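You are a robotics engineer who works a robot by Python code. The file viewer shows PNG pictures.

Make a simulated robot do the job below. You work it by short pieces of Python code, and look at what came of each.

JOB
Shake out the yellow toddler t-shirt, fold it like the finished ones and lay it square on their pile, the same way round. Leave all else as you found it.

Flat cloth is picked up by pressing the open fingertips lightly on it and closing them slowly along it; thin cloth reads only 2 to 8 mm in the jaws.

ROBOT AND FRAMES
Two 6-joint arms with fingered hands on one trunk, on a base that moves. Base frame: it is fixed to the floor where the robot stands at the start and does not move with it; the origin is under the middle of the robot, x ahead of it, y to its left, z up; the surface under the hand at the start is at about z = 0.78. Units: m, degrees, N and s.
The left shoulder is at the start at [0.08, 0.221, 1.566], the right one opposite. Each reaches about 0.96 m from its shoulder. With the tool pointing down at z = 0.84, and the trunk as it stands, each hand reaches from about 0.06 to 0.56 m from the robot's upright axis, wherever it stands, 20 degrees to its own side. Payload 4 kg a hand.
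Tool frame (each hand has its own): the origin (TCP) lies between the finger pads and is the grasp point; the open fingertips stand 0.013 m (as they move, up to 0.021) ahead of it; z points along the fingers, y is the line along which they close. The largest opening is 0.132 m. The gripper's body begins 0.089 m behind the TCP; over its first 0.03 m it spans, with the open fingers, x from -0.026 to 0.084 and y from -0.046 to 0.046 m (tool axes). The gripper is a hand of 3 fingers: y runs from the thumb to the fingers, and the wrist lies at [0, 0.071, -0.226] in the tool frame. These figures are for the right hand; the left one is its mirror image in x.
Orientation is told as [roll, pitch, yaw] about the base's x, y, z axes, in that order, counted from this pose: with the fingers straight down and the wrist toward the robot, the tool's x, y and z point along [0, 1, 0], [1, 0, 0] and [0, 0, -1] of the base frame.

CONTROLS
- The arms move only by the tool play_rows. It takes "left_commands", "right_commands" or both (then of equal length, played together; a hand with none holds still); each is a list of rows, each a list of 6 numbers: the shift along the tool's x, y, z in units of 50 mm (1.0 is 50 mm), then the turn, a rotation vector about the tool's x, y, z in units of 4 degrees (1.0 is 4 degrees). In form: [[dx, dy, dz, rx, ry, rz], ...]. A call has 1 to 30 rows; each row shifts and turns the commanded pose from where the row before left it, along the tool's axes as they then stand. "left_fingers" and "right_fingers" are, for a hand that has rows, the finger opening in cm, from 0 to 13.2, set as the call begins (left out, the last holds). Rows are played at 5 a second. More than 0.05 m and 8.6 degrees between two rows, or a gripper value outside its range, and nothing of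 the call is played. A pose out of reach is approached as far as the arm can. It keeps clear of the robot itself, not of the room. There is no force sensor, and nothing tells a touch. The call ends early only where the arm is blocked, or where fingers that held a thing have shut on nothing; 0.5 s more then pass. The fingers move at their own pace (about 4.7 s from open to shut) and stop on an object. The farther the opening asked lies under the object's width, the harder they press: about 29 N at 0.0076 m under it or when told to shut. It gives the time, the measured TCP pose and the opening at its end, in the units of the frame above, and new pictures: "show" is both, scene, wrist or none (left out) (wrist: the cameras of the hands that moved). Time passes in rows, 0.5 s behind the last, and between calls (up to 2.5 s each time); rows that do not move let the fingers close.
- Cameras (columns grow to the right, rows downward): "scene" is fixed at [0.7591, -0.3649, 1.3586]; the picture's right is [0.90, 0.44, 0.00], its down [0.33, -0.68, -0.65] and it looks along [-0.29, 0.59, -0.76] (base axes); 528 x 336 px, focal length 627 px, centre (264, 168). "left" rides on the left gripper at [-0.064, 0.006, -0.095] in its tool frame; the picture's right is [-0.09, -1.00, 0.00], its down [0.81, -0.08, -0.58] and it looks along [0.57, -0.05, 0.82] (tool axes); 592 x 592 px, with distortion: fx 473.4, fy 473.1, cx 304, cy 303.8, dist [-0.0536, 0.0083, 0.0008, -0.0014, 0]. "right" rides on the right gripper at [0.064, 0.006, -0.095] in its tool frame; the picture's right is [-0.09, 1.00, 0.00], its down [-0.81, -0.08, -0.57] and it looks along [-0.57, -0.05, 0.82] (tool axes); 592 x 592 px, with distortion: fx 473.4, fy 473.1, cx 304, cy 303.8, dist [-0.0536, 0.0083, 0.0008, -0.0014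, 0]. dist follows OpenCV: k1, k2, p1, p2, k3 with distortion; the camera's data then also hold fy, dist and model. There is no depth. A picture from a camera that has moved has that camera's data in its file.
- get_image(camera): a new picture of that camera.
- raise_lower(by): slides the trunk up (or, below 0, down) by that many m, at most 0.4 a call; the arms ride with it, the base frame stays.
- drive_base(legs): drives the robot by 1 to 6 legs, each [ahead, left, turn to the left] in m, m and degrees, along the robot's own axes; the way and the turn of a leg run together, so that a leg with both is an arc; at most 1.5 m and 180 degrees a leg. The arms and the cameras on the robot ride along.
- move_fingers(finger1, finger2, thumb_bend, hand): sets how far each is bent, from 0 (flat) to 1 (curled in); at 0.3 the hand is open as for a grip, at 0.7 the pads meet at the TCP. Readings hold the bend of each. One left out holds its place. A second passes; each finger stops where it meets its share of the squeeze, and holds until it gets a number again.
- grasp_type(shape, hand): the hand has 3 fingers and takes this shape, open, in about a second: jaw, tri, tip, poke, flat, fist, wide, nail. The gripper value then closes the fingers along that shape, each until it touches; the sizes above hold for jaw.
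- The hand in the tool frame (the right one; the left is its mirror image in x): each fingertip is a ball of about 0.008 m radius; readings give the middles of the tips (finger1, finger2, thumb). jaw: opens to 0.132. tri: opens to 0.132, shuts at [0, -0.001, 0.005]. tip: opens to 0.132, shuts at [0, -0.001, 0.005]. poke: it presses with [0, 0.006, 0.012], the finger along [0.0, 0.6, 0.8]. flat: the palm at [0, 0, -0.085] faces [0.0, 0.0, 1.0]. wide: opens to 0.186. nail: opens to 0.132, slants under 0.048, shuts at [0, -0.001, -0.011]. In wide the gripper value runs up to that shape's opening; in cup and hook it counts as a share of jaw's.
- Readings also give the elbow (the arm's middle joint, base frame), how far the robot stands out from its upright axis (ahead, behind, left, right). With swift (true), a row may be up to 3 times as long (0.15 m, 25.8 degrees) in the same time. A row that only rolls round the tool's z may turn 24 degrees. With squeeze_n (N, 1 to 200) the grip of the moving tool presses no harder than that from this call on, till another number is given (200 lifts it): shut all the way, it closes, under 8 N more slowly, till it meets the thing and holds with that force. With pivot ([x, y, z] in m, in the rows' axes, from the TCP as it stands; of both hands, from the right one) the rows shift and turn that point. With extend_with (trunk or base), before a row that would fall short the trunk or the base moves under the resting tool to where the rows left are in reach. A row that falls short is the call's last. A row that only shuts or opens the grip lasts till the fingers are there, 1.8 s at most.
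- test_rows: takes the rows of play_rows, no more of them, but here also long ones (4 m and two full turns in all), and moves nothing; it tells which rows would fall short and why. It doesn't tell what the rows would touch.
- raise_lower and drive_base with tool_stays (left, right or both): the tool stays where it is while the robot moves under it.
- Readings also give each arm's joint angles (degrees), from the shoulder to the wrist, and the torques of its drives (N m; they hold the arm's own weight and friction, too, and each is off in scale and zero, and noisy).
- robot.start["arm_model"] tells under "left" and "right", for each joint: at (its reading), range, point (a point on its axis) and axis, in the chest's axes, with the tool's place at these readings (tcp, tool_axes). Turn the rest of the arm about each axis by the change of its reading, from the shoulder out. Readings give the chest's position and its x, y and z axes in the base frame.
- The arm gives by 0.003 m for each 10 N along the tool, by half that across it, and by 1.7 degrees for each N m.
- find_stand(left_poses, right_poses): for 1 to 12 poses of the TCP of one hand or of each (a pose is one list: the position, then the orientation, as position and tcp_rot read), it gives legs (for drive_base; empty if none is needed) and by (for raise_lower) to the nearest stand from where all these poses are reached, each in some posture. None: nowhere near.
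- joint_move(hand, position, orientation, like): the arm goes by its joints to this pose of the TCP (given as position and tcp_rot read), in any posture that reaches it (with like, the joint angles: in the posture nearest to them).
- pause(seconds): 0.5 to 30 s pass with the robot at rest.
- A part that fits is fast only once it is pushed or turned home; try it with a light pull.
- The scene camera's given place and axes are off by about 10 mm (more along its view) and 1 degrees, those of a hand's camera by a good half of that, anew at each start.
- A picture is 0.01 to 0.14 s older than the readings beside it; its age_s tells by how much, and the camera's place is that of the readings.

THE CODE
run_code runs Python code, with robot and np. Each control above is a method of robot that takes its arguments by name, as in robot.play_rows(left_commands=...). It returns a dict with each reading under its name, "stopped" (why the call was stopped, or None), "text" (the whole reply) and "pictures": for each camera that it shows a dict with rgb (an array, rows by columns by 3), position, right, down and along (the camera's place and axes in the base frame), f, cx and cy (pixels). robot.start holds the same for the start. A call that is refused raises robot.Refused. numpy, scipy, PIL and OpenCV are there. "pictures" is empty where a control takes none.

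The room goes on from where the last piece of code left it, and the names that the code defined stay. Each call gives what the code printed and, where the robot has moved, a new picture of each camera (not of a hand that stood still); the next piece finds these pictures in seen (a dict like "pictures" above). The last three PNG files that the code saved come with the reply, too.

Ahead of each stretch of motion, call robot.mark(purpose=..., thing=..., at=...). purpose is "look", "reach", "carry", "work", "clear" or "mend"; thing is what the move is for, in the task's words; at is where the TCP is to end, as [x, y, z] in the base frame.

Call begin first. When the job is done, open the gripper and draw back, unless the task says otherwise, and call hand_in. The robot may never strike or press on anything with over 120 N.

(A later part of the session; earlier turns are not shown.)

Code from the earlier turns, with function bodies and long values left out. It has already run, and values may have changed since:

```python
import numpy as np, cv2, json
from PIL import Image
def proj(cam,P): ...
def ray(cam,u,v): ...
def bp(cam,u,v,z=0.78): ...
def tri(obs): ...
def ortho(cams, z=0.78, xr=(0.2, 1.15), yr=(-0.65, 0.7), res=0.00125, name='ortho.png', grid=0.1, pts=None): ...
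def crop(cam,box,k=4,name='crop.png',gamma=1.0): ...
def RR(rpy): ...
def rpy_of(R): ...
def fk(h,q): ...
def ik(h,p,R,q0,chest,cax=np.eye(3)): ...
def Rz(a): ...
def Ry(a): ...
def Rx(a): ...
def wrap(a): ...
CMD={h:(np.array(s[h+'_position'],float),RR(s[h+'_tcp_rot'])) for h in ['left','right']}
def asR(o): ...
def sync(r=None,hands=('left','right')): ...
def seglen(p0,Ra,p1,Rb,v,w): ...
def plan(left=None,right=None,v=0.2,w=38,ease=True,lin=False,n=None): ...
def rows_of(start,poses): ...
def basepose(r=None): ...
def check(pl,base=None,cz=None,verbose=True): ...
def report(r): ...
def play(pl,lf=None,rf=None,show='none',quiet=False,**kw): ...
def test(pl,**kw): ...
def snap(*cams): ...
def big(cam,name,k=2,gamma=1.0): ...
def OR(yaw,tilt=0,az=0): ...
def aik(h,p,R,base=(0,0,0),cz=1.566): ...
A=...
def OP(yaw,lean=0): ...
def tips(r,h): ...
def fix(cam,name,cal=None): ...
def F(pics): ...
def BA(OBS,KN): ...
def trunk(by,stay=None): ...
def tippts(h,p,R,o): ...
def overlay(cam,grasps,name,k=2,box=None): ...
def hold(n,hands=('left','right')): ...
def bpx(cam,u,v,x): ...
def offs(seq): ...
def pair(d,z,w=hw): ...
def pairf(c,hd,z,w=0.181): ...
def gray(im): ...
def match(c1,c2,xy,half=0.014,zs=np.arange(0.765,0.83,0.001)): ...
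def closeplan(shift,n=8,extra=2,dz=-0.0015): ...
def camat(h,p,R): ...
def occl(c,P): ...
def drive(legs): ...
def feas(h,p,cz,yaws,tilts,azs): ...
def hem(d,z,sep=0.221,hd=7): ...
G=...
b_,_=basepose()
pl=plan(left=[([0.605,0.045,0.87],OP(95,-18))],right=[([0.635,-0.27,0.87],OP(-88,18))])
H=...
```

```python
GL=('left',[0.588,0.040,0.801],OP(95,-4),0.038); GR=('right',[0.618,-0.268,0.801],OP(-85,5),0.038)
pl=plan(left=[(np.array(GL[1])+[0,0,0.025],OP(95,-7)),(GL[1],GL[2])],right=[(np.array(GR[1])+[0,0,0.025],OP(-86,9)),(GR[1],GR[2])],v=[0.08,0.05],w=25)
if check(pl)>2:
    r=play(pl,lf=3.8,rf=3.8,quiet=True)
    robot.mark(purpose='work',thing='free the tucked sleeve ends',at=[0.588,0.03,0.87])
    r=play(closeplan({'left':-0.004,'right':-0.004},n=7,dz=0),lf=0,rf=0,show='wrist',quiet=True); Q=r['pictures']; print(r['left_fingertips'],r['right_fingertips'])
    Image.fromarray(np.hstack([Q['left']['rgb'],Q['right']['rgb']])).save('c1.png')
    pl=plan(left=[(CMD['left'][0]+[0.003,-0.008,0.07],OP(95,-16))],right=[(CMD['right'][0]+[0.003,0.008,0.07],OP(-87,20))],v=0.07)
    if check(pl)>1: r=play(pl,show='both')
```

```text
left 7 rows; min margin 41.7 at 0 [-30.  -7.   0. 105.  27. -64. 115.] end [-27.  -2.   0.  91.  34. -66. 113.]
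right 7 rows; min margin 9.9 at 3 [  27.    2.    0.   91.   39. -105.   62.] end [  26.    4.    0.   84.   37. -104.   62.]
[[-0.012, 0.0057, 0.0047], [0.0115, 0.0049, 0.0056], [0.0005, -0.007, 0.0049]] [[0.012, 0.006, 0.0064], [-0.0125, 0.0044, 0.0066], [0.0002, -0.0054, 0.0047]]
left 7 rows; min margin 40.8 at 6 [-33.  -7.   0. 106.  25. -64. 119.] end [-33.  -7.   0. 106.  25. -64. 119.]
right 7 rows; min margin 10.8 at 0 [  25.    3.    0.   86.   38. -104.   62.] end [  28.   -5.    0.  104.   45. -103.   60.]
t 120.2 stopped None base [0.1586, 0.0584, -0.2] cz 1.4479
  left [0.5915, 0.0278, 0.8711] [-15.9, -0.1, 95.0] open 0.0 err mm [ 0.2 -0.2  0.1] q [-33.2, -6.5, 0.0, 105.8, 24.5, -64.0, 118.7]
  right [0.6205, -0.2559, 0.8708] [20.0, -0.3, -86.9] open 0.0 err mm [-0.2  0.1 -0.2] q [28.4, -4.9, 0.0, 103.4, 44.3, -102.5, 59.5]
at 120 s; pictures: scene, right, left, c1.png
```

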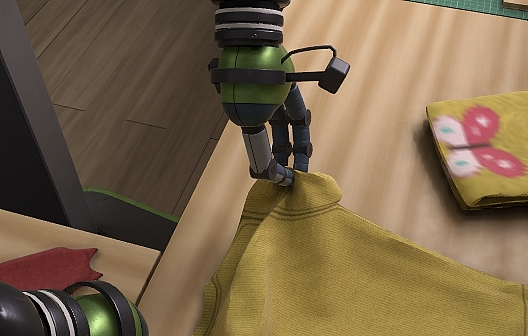

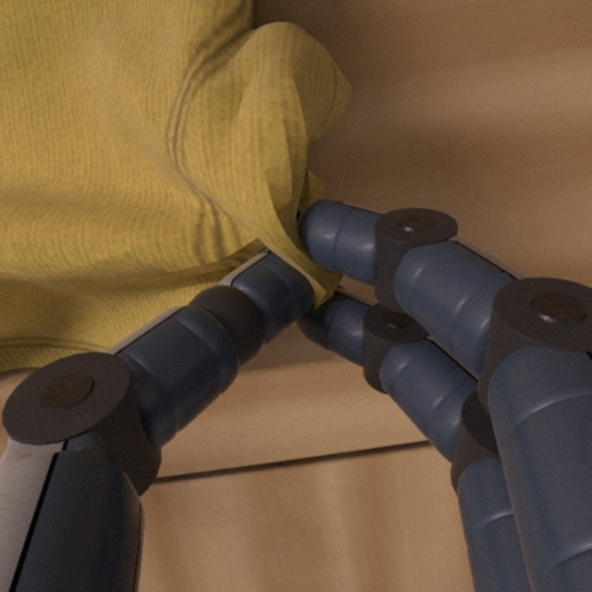

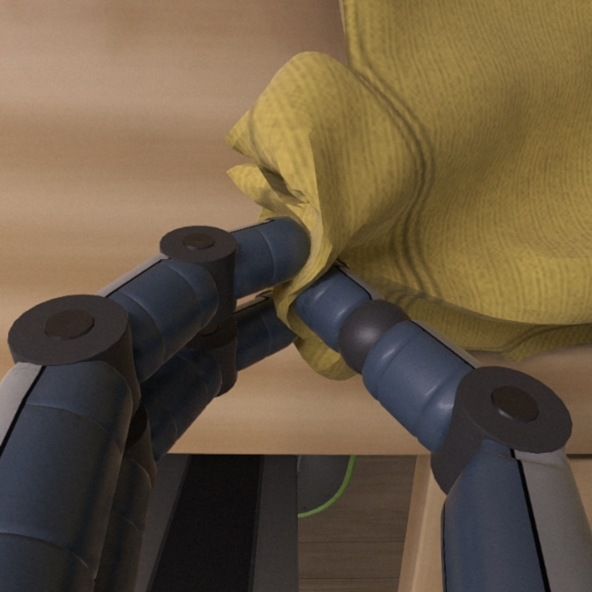

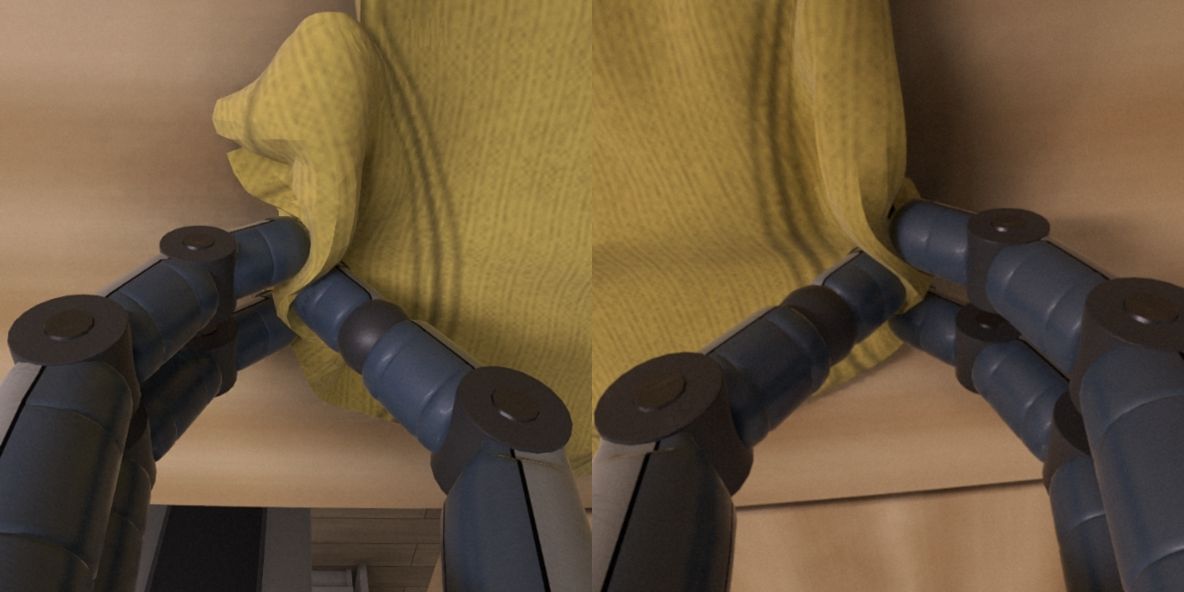

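```python
L_=F(r['pictures'])
crop(L_['scene'],(160,140,400,336),5,'c1.png',0.8)
crop(L_['right'],(150,0,420,330),3,'c2.png',0.6)
for uv in [(203,290),(215,283),(245,215)]: print(uv,[bp(L_['scene'],*uv,z).round(3).tolist() for z in (0.783,0.81,0.84)])
```

```text
(203, 290) [[0.551, -0.088, 0.783], [0.561, -0.101, 0.81], [0.571, -0.116, 0.84]]
(215, 283) [[0.559, -0.076, 0.783], [0.568, -0.089, 0.81], [0.578, -0.104, 0.84]]
(245, 215) [[0.548, 0.017, 0.783], [0.557, -0.001, 0.81], [0.568, -0.021, 0.84]]
at 120 s; pictures: c1.png, c2.png
```

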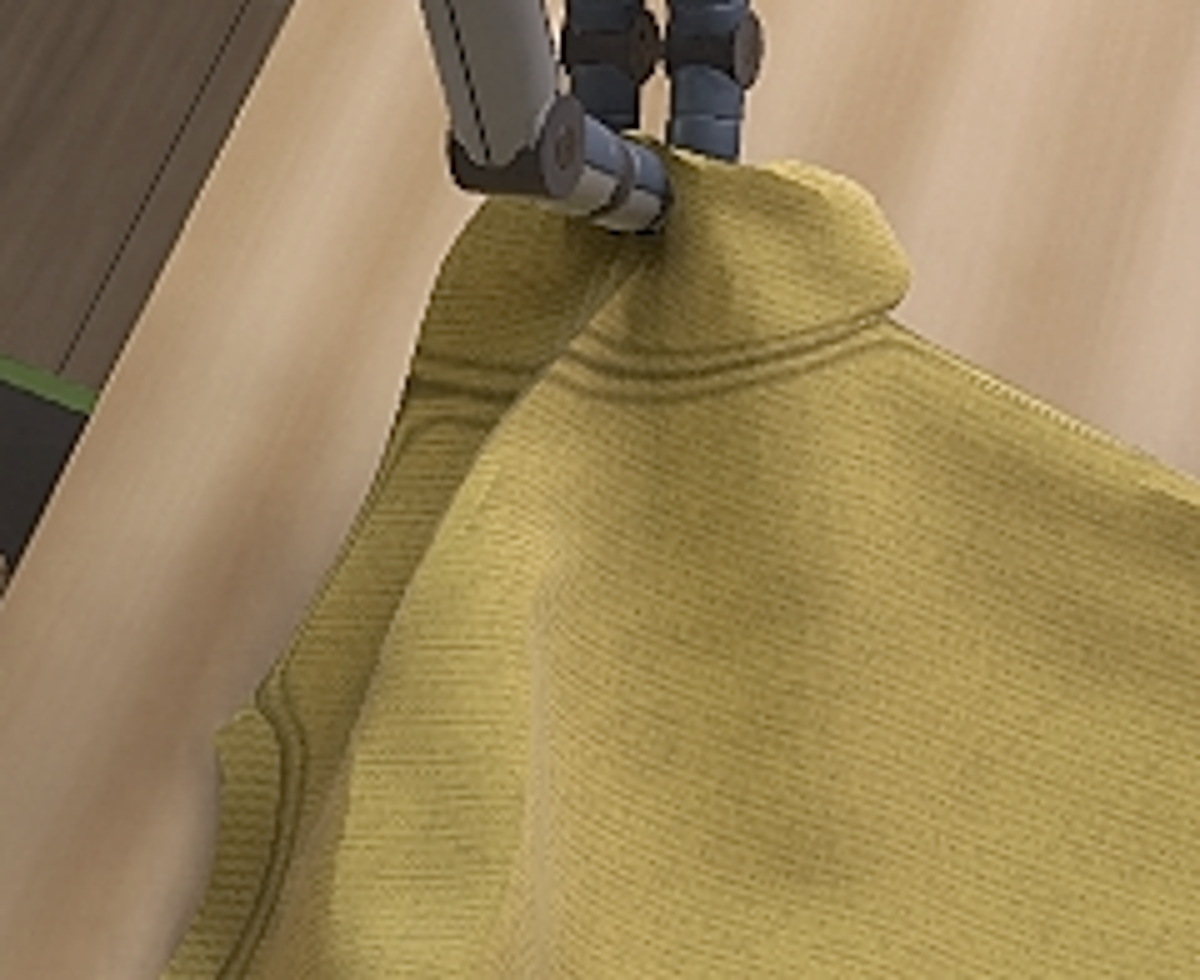

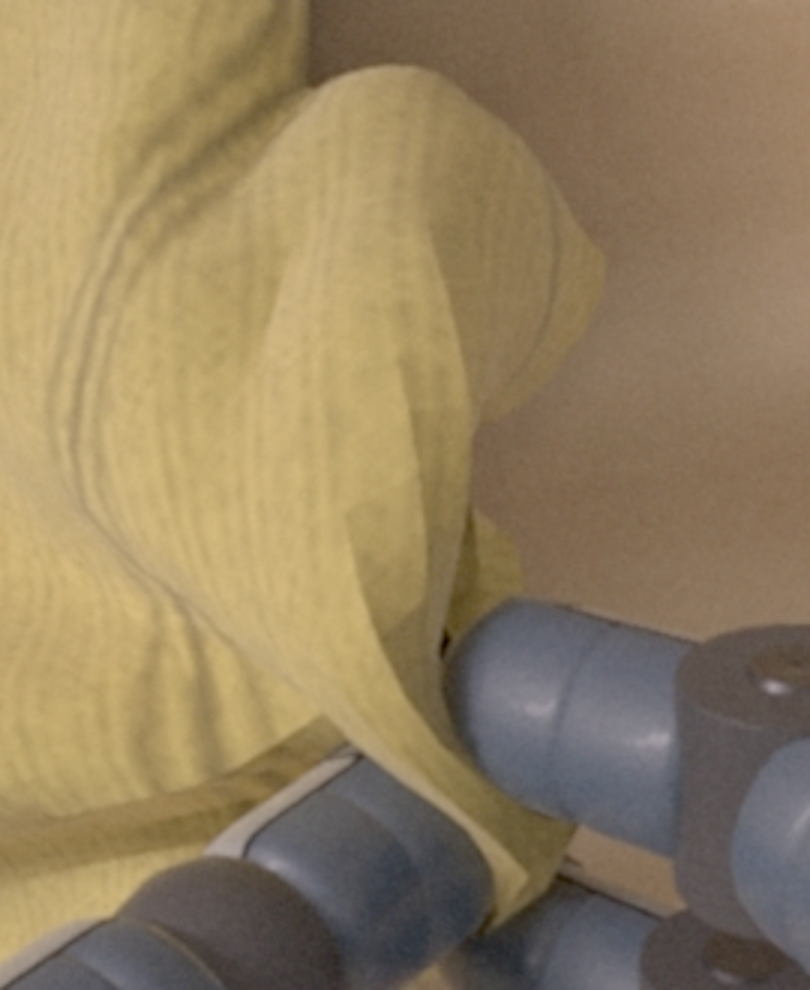

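```python
pl=plan(left=[([0.589,0.046,0.842],OP(95,-12)),([0.591,0.028,0.824],OP(95,-9)),([0.593,0.002,0.807],OP(95,-7))],
        right=[([0.619,-0.274,0.842],OP(-86,15)),([0.618,-0.256,0.824],OP(-86,12)),([0.616,-0.230,0.807],OP(-86,9))],v=0.05)
if check(pl)>1:
    r=play(pl,show='wrist',quiet=True); Q=r['pictures']; Image.fromarray(np.hstack([Q['left']['rgb'],Q['right']['rgb']])).save('c1.png')
    r=play(hold(4),lf=3.4,rf=3.4,quiet=True)
    robot.mark(purpose='reach',thing='the sleeve ends of the yellow t-shirt',at=[0.605,0.04,0.86])
    pl=plan(left=[([0.595,0.008,0.84],OP(95,-12)),([0.605,0.04,0.865],OP(95,-18))],right=[([0.618,-0.236,0.84],OP(-87,15)),([0.635,-0.268,0.865],OP(-88,18))],v=0.08)
    r=play(pl,show='both'); H0=r['pictures']; H=F(H0)
```

```text
left 11 rows; min margin 41.1 at 0 [-32.  -7.   0. 106.  25. -65. 118.] end [-33.   0.   0.  90.  31. -62. 118.]
right 11 rows; min margin 10.5 at 3 [  29.   -1.    0.   96.   42. -105.   58.] end [  22.   -1.    0.   91.   40. -100.   64.]
t 126.9 stopped None base [0.1586, 0.0584, -0.2] cz 1.4479
  left [0.6053, 0.0394, 0.8654] [-17.8, -0.1, 95.0] open 0.0328 err mm [ 0.3 -0.6  0.4] q [-31.1, -6.6, 0.0, 104.6, 25.3, -62.5, 115.0]
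  right [0.6352, -0.268, 0.8648] [18.1, -0.1, -87.8] open 0.0342 err mm [ 0.2  0.  -0.2] q [28.4, -1.4, 0.0, 99.0, 43.6, -102.6, 60.7]
at 127 s; pictures: scene, right, left, c1.png
```

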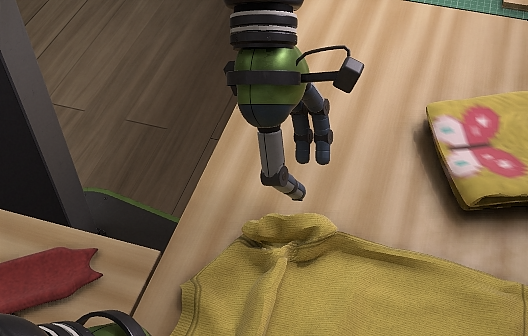

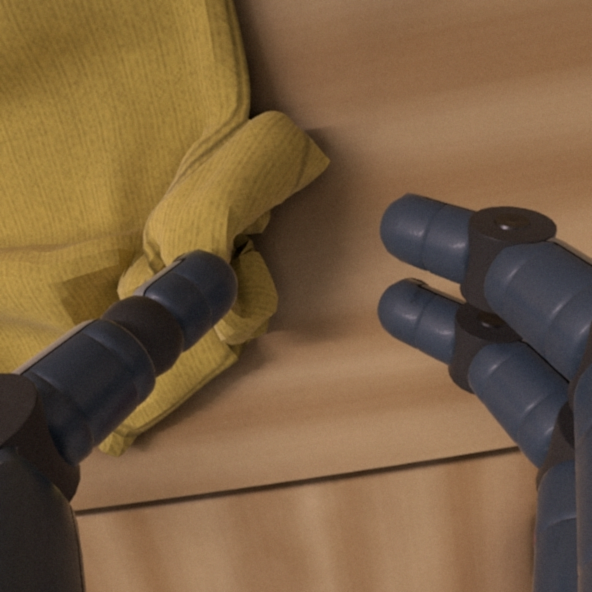

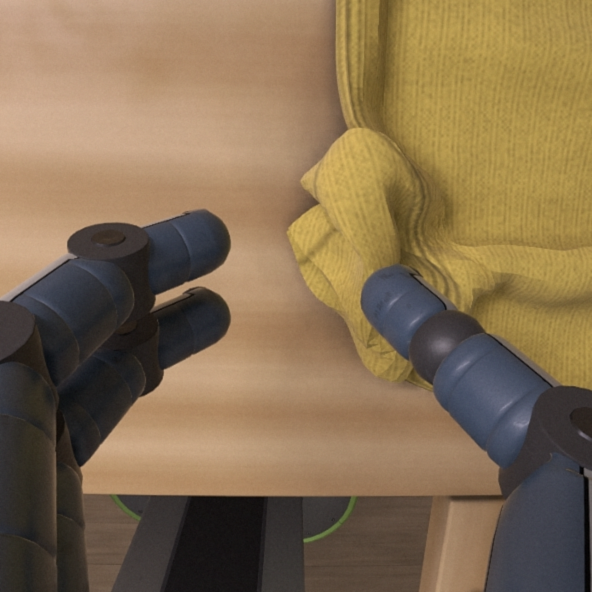

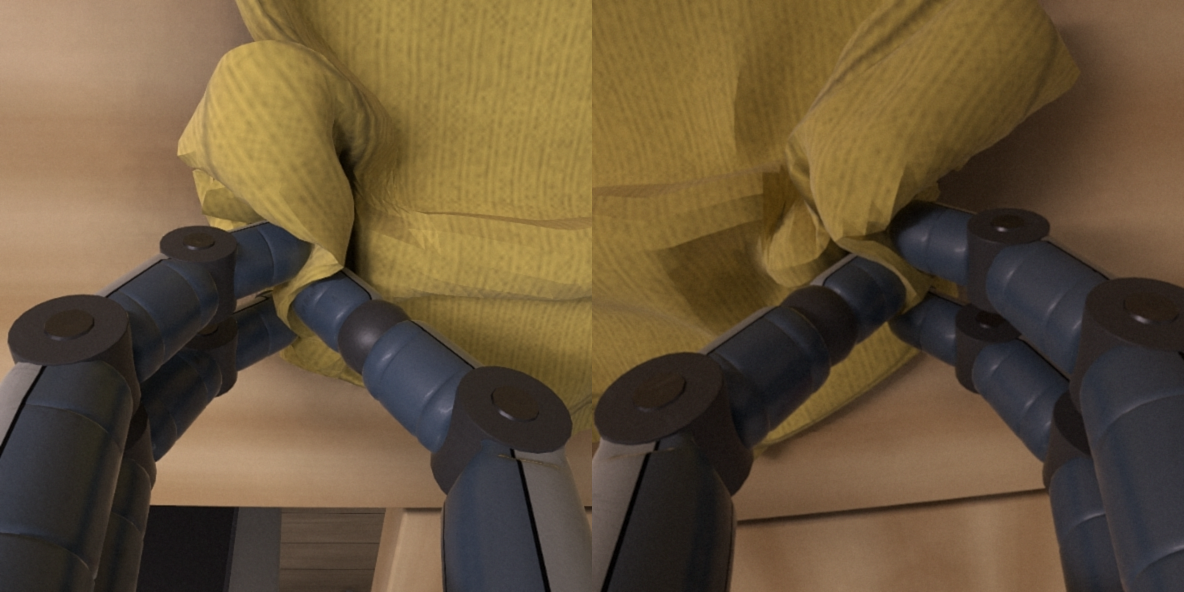

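```python
a1=np.array(crop(H['left'],(260,100,480,420),3,'c1.png',0.9)); a2=np.array(crop(H['right'],(110,80,350,400),3,'c2.png',0.65))
Image.fromarray(np.hstack([a1,a2])).save('c1.png')
crop(H['scene'],(200,195,370,300),7,'c2.png',0.8)
o1=ortho([H['left']],z=0.787,xr=(0.52,0.70),yr=(-0.05,0.10),res=0.00025,grid=0.02,name=None); o2=ortho([H['right']],z=0.787,xr=(0.54,0.72),yr=(-0.33,-0.18),res=0.00025,grid=0.02,name=None)
n=min(len(o1),len(o2)); Image.fromarray(np.hstack([o1[:n],(255*(o2[:n]/255.)**0.7).astype(np.uint8)])).save('o1.png')
```

```text
at 127 s; pictures: c1.png, c2.png, o1.png
```

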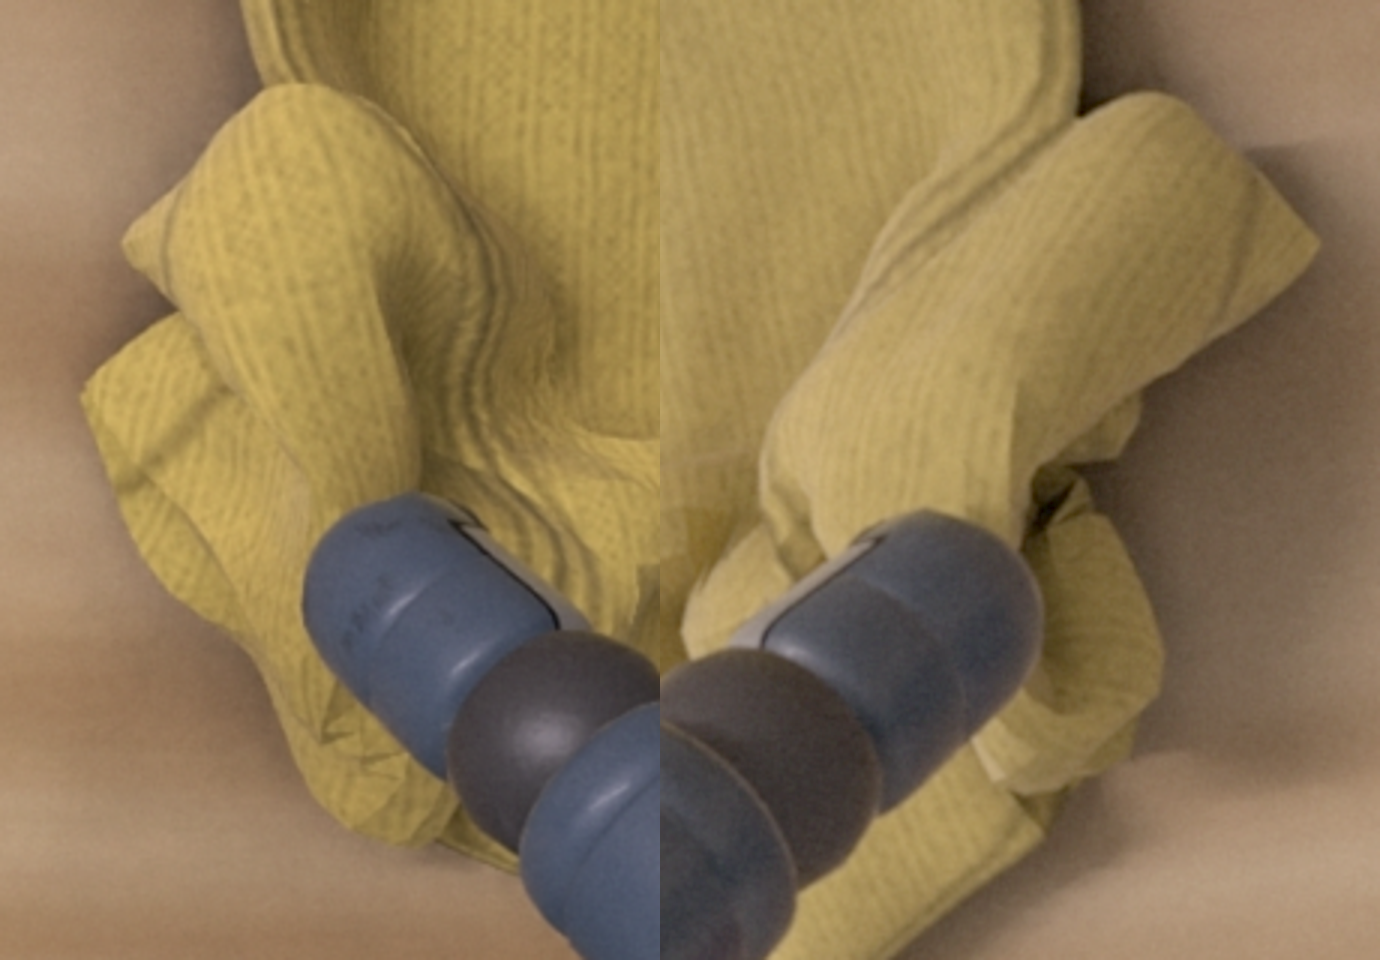

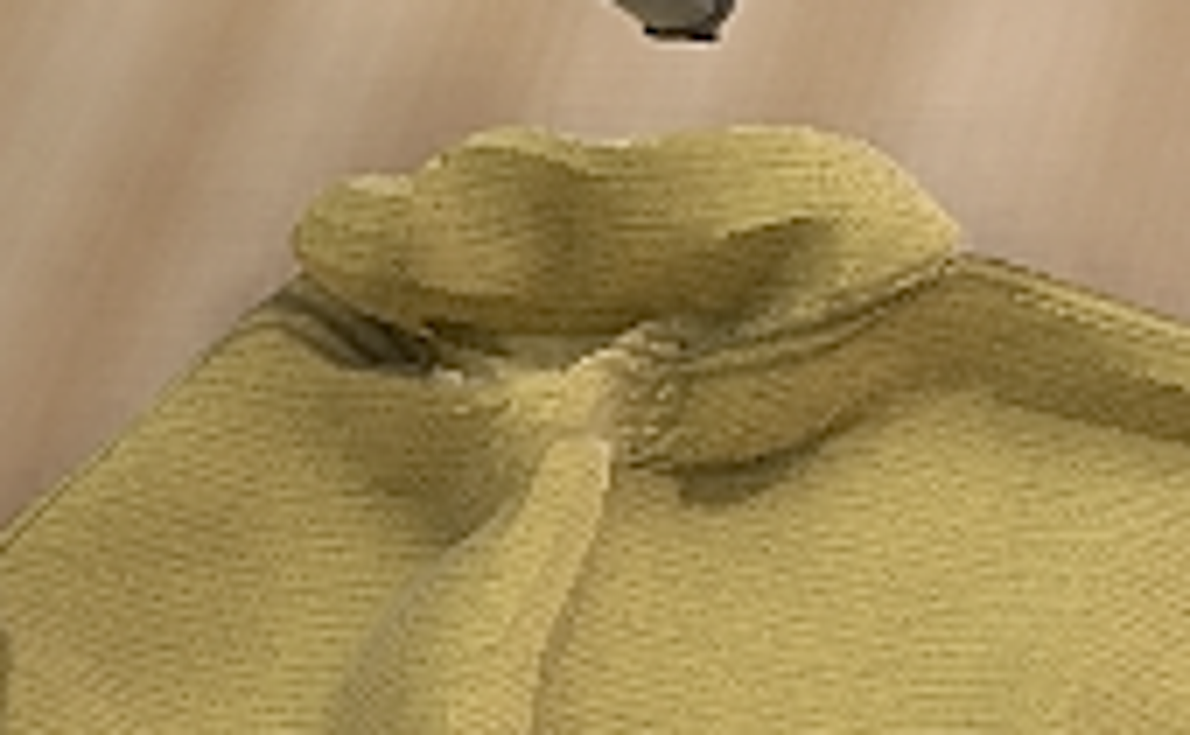

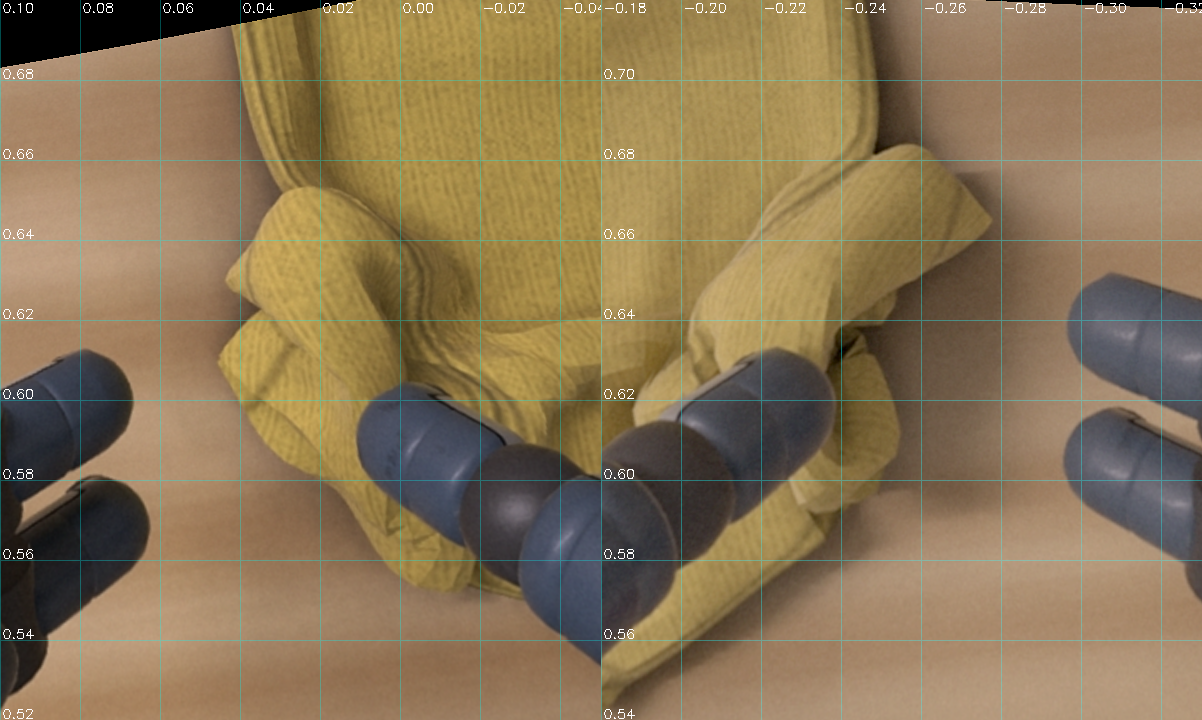

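```python
GL=('left',[0.603,0.036,0.7945],OP(85,-3),0.028); GR=('right',[0.652,-0.258,0.7945],OP(-95,3),0.032)
overlay(H['left'],[GL],'c1.png',3,(220,120,480,400)); overlay(H['right'],[GR],'c2.png',3,(130,70,420,350))
pl=plan(left=[(np.array(GL[1])+[0,0.006,0.03],OP(87,-7)),(GL[1],GL[2])],right=[(np.array(GR[1])+[0,-0.004,0.03],OP(-94,8)),(GR[1],GR[2])],v=[0.08,0.05],w=25)
if check(pl)>2:
    r=play(pl,lf=2.8,rf=3.2,quiet=True)
    r=play(closeplan({'left':0.0,'right':0.0},n=6,dz=-0.0005),lf=0,rf=0,quiet=True); print(r['left_fingertips'],r['right_fingertips'])
    robot.mark(purpose='work',thing='spread the sleeves of the yellow t-shirt',at=[0.595,0.075,0.81])
    pl=plan(left=[([0.598,0.055,0.815],OP(88,-6)),([0.592,0.075,0.812],OP(90,-6))],right=[([0.653,-0.277,0.815],OP(-95,6)),([0.654,-0.292,0.812],OP(-93,6))],v=0.05)
    if check(pl)>1: r=play(pl,show='both')
```

```text
left 7 rows; min margin 42.2 at 6 [-25.   3.   0.  85.  38. -73. 103.] end [-25.   3.   0.  85.  38. -73. 103.]
right 7 rows; min margin 13.2 at 0 [  27.   -0.    0.   97.   43. -102.   63.] end [ 22.   8.   0.  79.  39. -96.  72.]
[[-0.0122, 0.0026, 0.0063], [0.0128, 0.0032, 0.0043], [0.0005, -0.0068, 0.0043]] [[0.012, -0.0018, 0.0021], [-0.0114, -0.0037, 0.0018], [0.0003, -0.0148, 0.0007]]
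left 6 rows; min margin 41.8 at 1 [-25.   0.   0.  90.  37. -73. 104.] end [-22.  -4.   0.  95.  36. -72. 104.]
right 6 rows; min margin 14.9 at 5 [  27.    9.    0.   80.   39. -100.   67.] end [  27.    9.    0.   80.   39. -100.   67.]
t 134.2 stopped None base [0.1586, 0.0584, -0.2] cz 1.4479
  left [0.592, 0.0746, 0.8122] [-5.9, -0.2, 90.1] open 0.0 err mm [ 0.  -0.4  0.2] q [-22.1, -4.0, 0.0, 94.7, 36.2, -72.1, 104.5]
  right [0.6545, -0.2921, 0.8119] [5.9, 0.0, -92.9] open 0.0075 err mm [ 0.5 -0.1 -0.1] q [27.0, 8.7, 0.0, 80.0, 38.9, -99.9, 66.7]
at 134 s; pictures: scene, right, left, c1.png, c2.png
```

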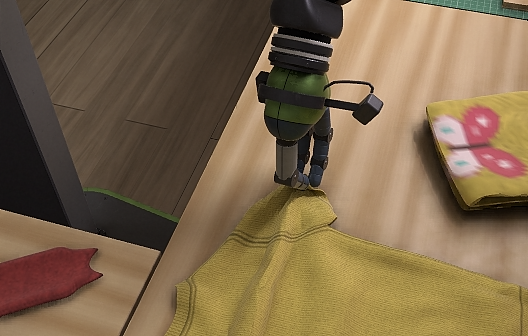

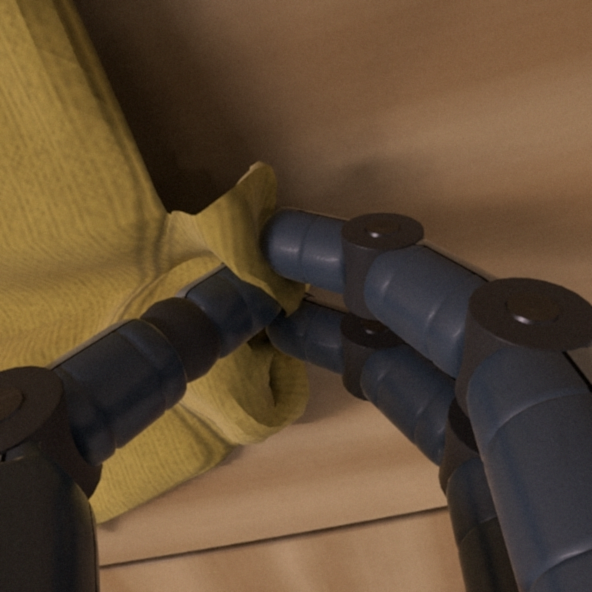

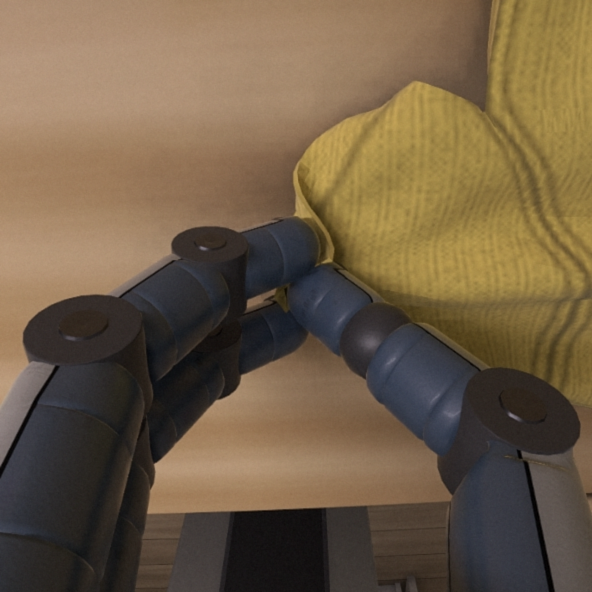

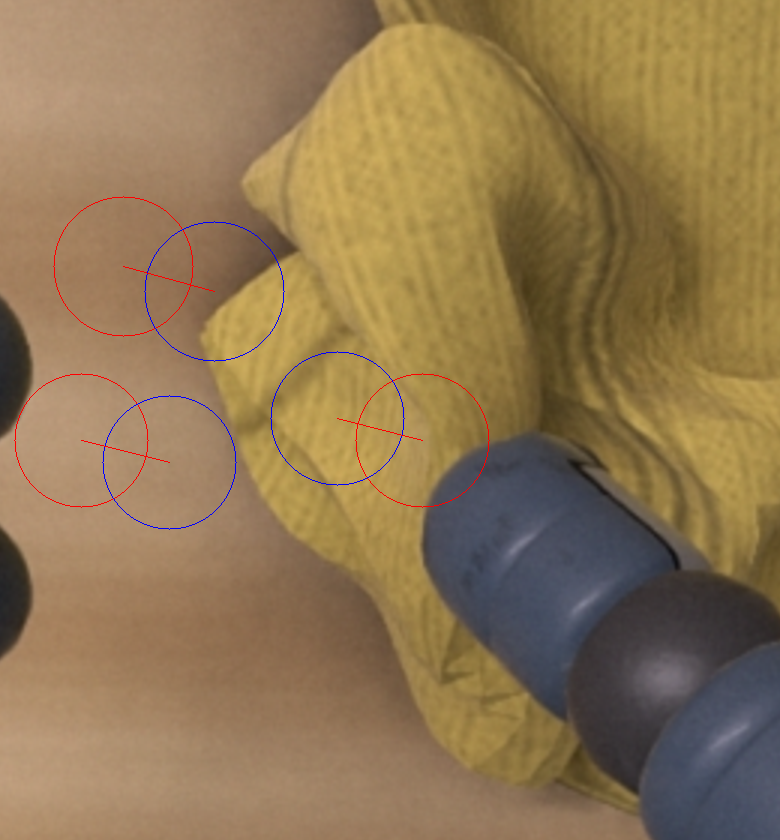

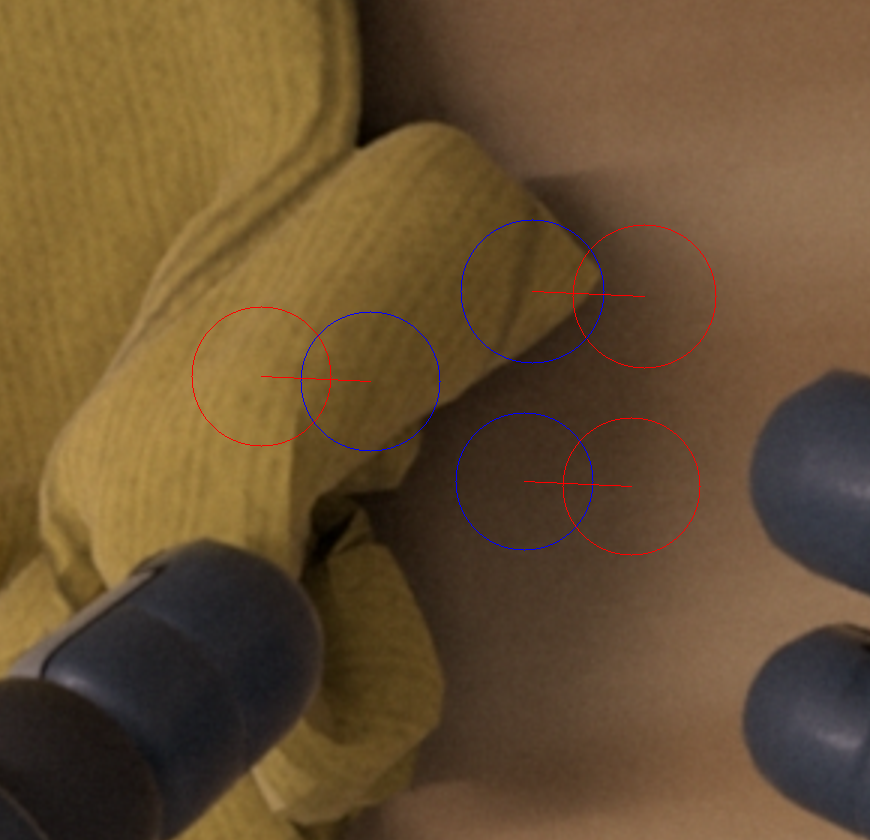

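```python
Q=F(r['pictures'])
crop(Q['right'],(80,130,400,530),3,'c1.png',0.6)
ortho([Q['scene'],Q['right']],z=0.785,xr=(0.48,0.90),yr=(-0.35,0.12),res=0.0004,grid=0.05,name='o1.png');
```

```text
at 134 s; pictures: c1.png, o1.png
```

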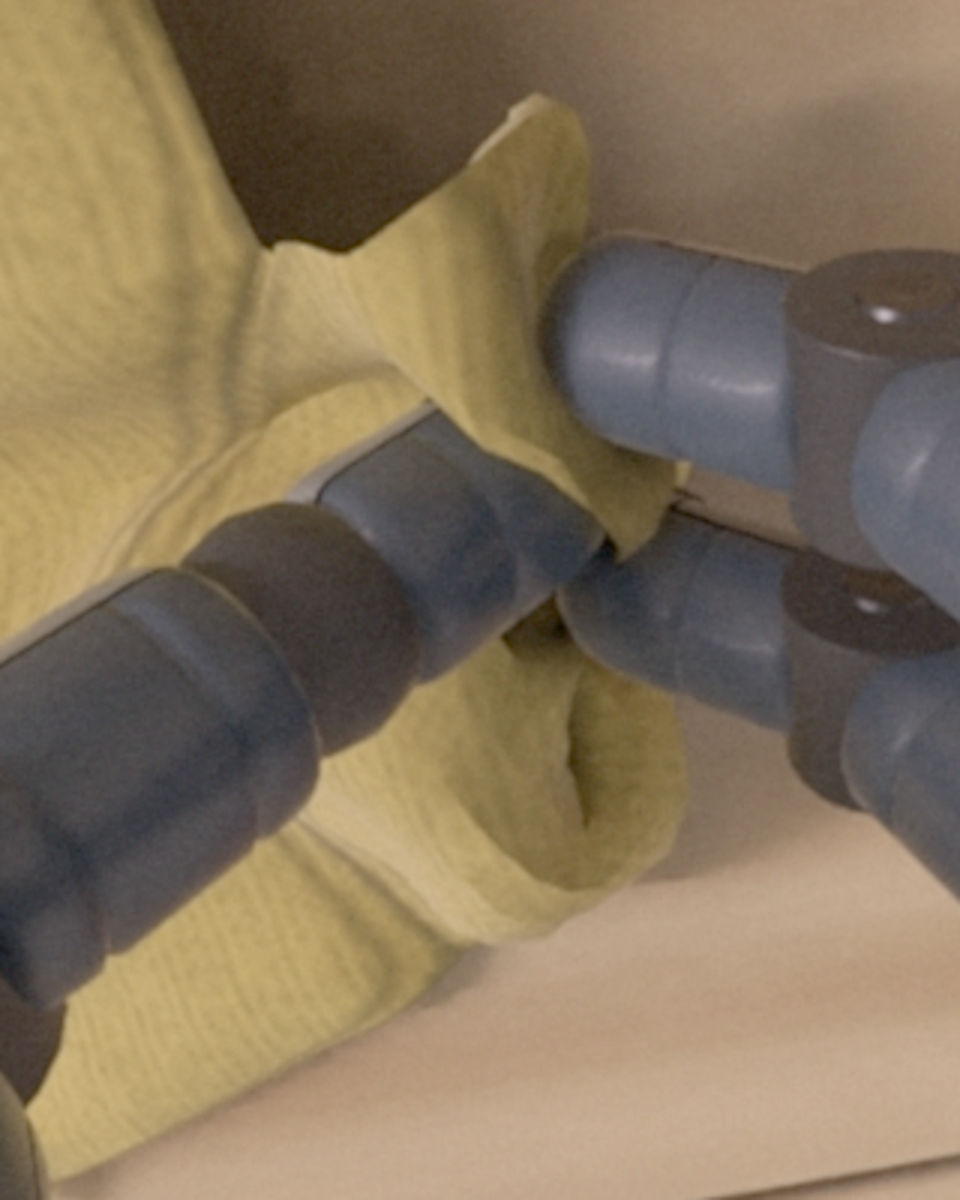

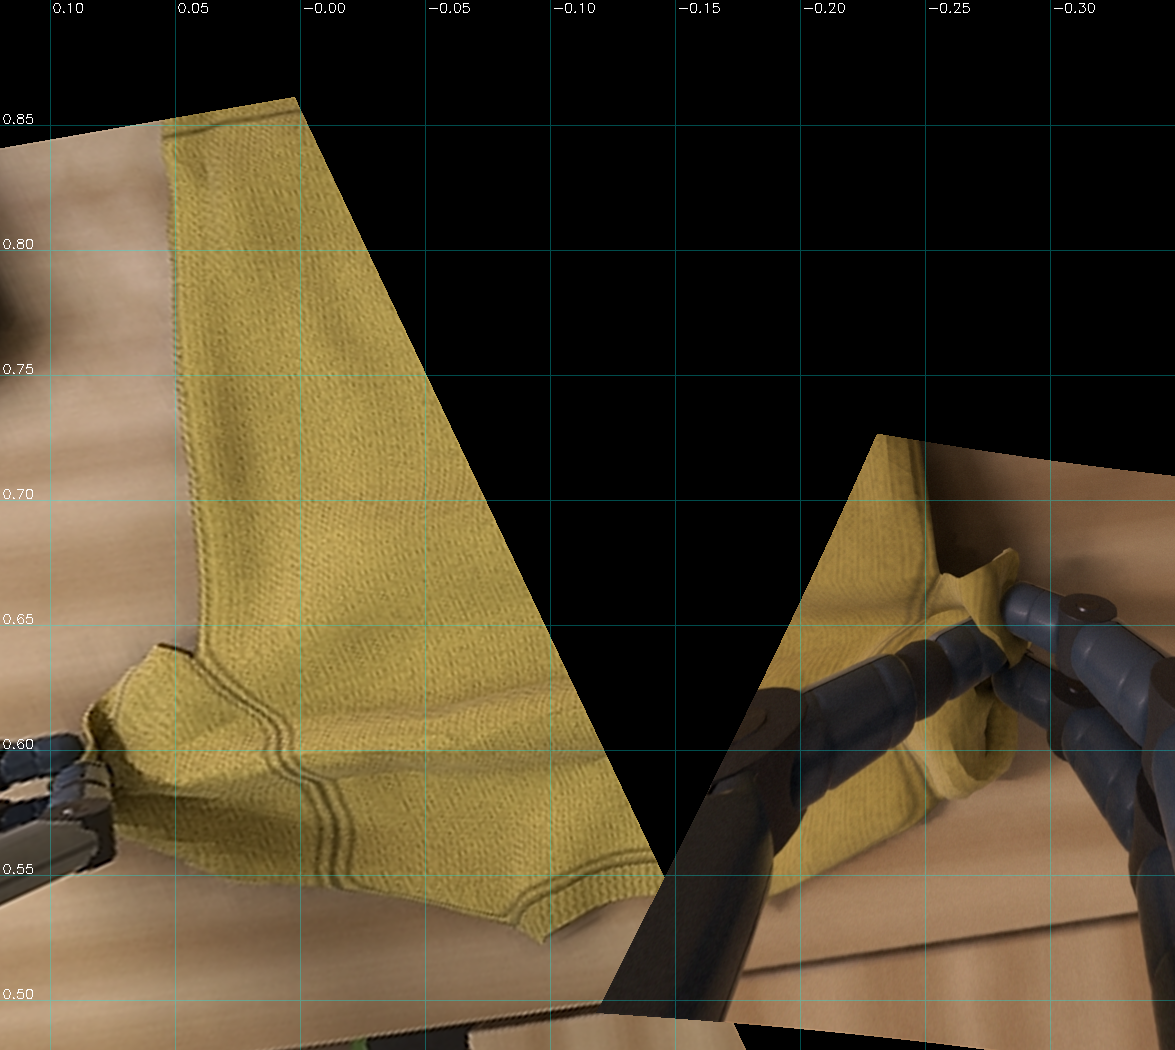

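```python
robot.mark(purpose='reach',thing='the top corner of the right sleeve',at=[0.625,-0.285,0.80])
pl=plan(right=[([0.662,-0.292,0.800],OP(-93,5))],n=2,ease=False)
r=play(pl,quiet=True)
r=play(closeplan({'right':0.012},n=5,extra=0,dz=0),rf=3.2,quiet=True)
pl=plan(right=[([0.655,-0.305,0.83],OP(-93,10)),([0.635,-0.295,0.86],OP(-92,17))],v=0.08)
r=play(pl,rf=4.5,show='wrist'); Q=F(r['pictures'])
o2=ortho([Q['right']],z=0.787,xr=(0.54,0.74),yr=(-0.36,-0.16),res=0.0002,grid=0.02,name=None); Image.fromarray((255*(o2/255.)**0.65).astype(np.uint8)).save('o1.png')
```

```text
t 138.6 stopped None base [0.1586, 0.0584, -0.2] cz 1.4479
  left [0.5923, 0.0744, 0.8122] [-5.9, -0.2, 90.1] open 0.0 err mm [ 0.3 -0.6  0.2] q [-22.2, -3.9, 0.0, 94.6, 36.2, -72.1, 104.5]
  right [0.6353, -0.2953, 0.8597] [16.8, 0.0, -91.8] open 0.0452 err mm [ 0.3 -0.3 -0.3] q [31.4, 0.4, 0.0, 96.5, 43.2, -102.2, 61.7]
at 139 s; pictures: scene, right, o1.png
```

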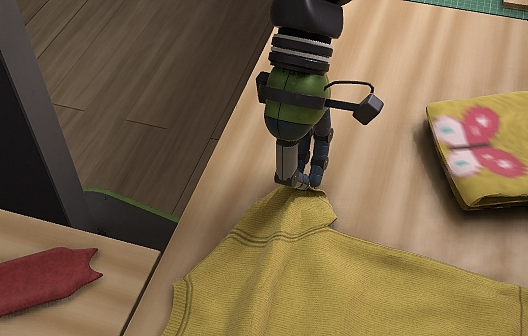

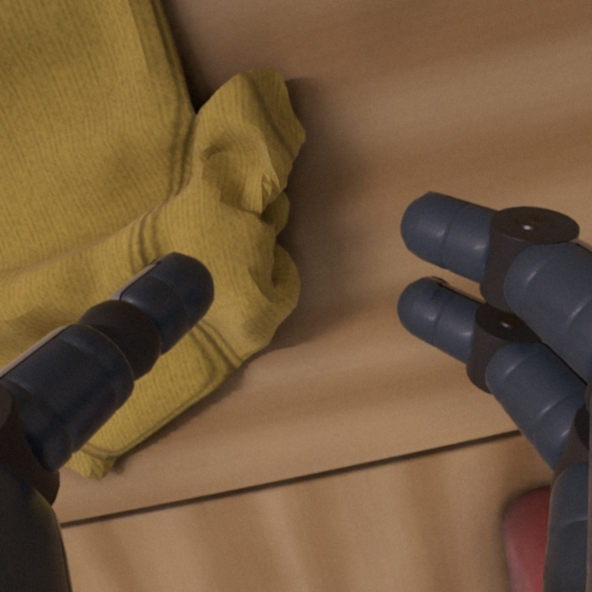

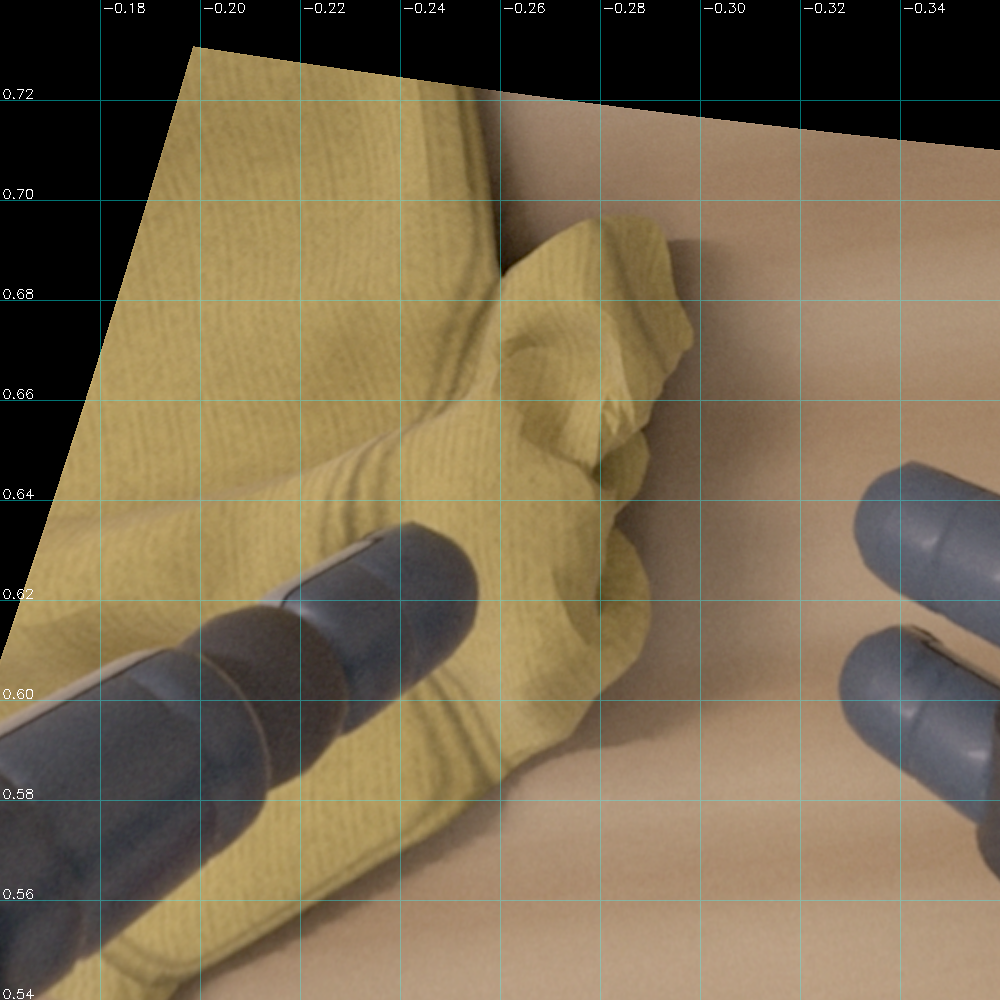

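```python
GR=('right',[0.626,-0.288,0.7945],OP(-160,0),0.032)
overlay(Q['right'],[GR],'c1.png',3,(150,100,420,400))
pl=plan(right=[([0.627,-0.294,0.83],OP(-152,0)),(GR[1],GR[2])],v=[0.08,0.05])
if check(pl)>2:
    r=play(pl,rf=3.2,quiet=True)
    r=play(closeplan({'right':0.0},n=6,dz=-0.0005),rf=0,quiet=True); print(r['right_fingertips'])
    robot.mark(purpose='work',thing='spread the sleeves of the yellow t-shirt',at=[0.622,-0.315,0.825])
    pl=plan(right=[([0.624,-0.303,0.82],OP(-160,0)),([0.622,-0.315,0.828],OP(-160,0))],v=0.05)
    r=play(pl,show='both')
```

```text
right 13 rows; min margin 14.5 at 0 [  31.   -0.    0.   97.   44. -101.   66.] end [ 25.  -4.   0.  92.  31. -61. 127.]
[[0.0123, -0.007, -0.0002], [-0.0127, 0.0016, 0.0047], [0.0006, -0.0117, 0.0016]]
t 147.5 stopped None base [0.1586, 0.0584, -0.2] cz 1.4479
  left [0.5923, 0.0742, 0.8123] [-5.9, -0.2, 90.1] open 0.0 err mm [ 0.3 -0.8  0.3] q [-22.2, -3.9, 0.0, 94.6, 36.2, -72.0, 104.5]
  right [0.6219, -0.315, 0.8274] [-0.2, -0.2, -159.9] open 0.002 err mm [-0.1 -0.  -0.6] q [29.1, -2.9, 0.0, 96.4, 31.6, -68.2, 125.4]
at 147 s; pictures: scene, right, c1.png
```

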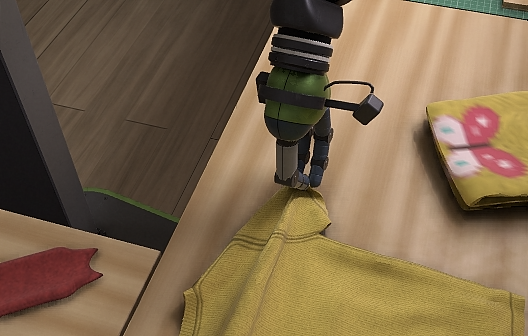

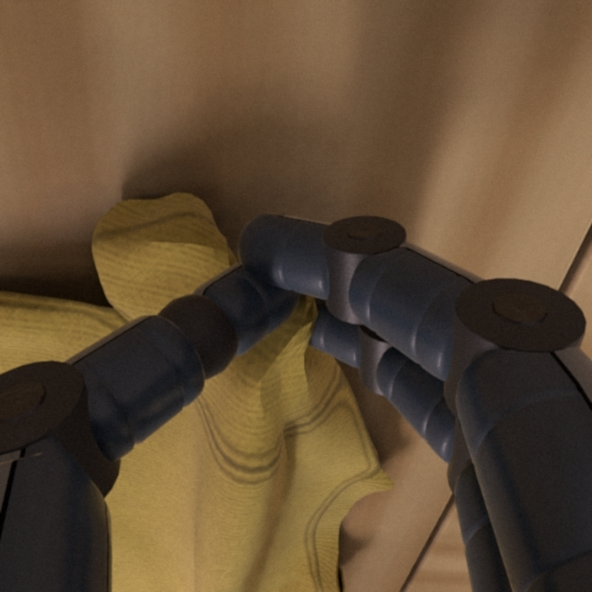

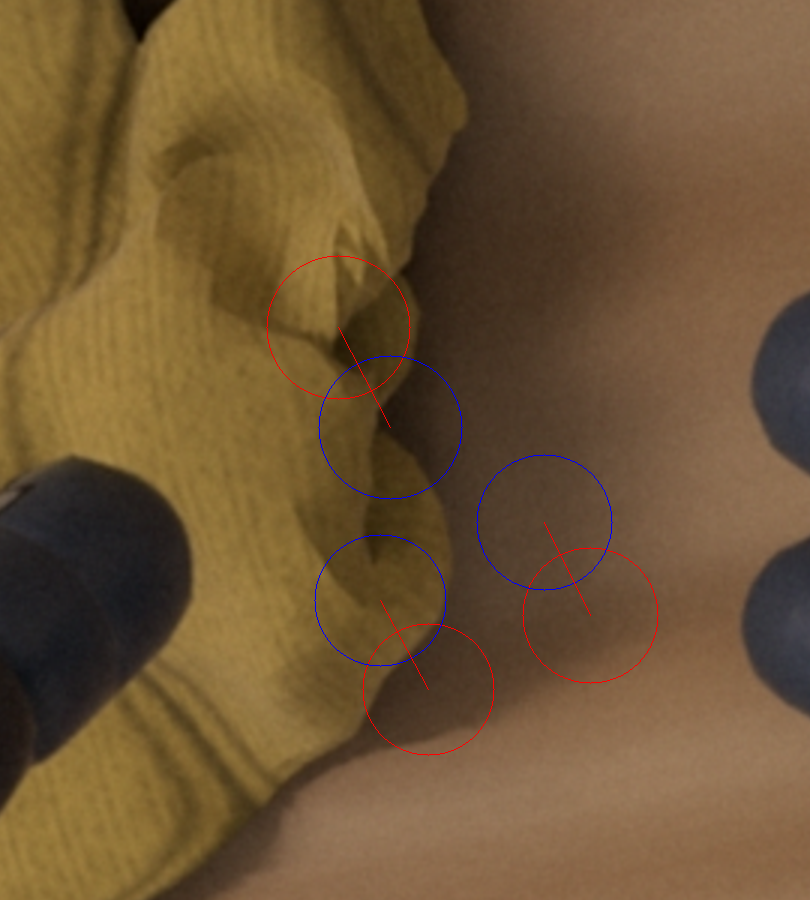

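```python
Q=F(snap())
ortho([Q['left'],Q['right'],Q['scene']],z=0.785,xr=(0.48,0.90),yr=(-0.35,0.12),res=0.0004,grid=0.05,name='o1.png')
a=F(A)
o=ortho([a['left']],z=0.81,xr=(0.66,0.95),yr=(0.09,0.38),res=0.0003,grid=0.02,name='o2.png')
for uv in [(251,330),(394,251),(158,169),(320,91),(180,135),(270,87),(226,122)]: print(uv,bp(a['left'],*uv,0.808).round(4))
```

```text
(251, 330) [0.6869 0.2487 0.808 ]
(394, 251) [0.7711 0.1214 0.808 ]
(158, 169) [0.8276 0.3453 0.808 ]
(320, 91) [0.9146 0.2027 0.808 ]
(180, 135) [0.8607 0.328  0.808 ]
(270, 87) [0.9135 0.2494 0.808 ]
(226, 122) [0.8767 0.2871 0.808 ]
at 148 s; pictures: o1.png, o2.png
```

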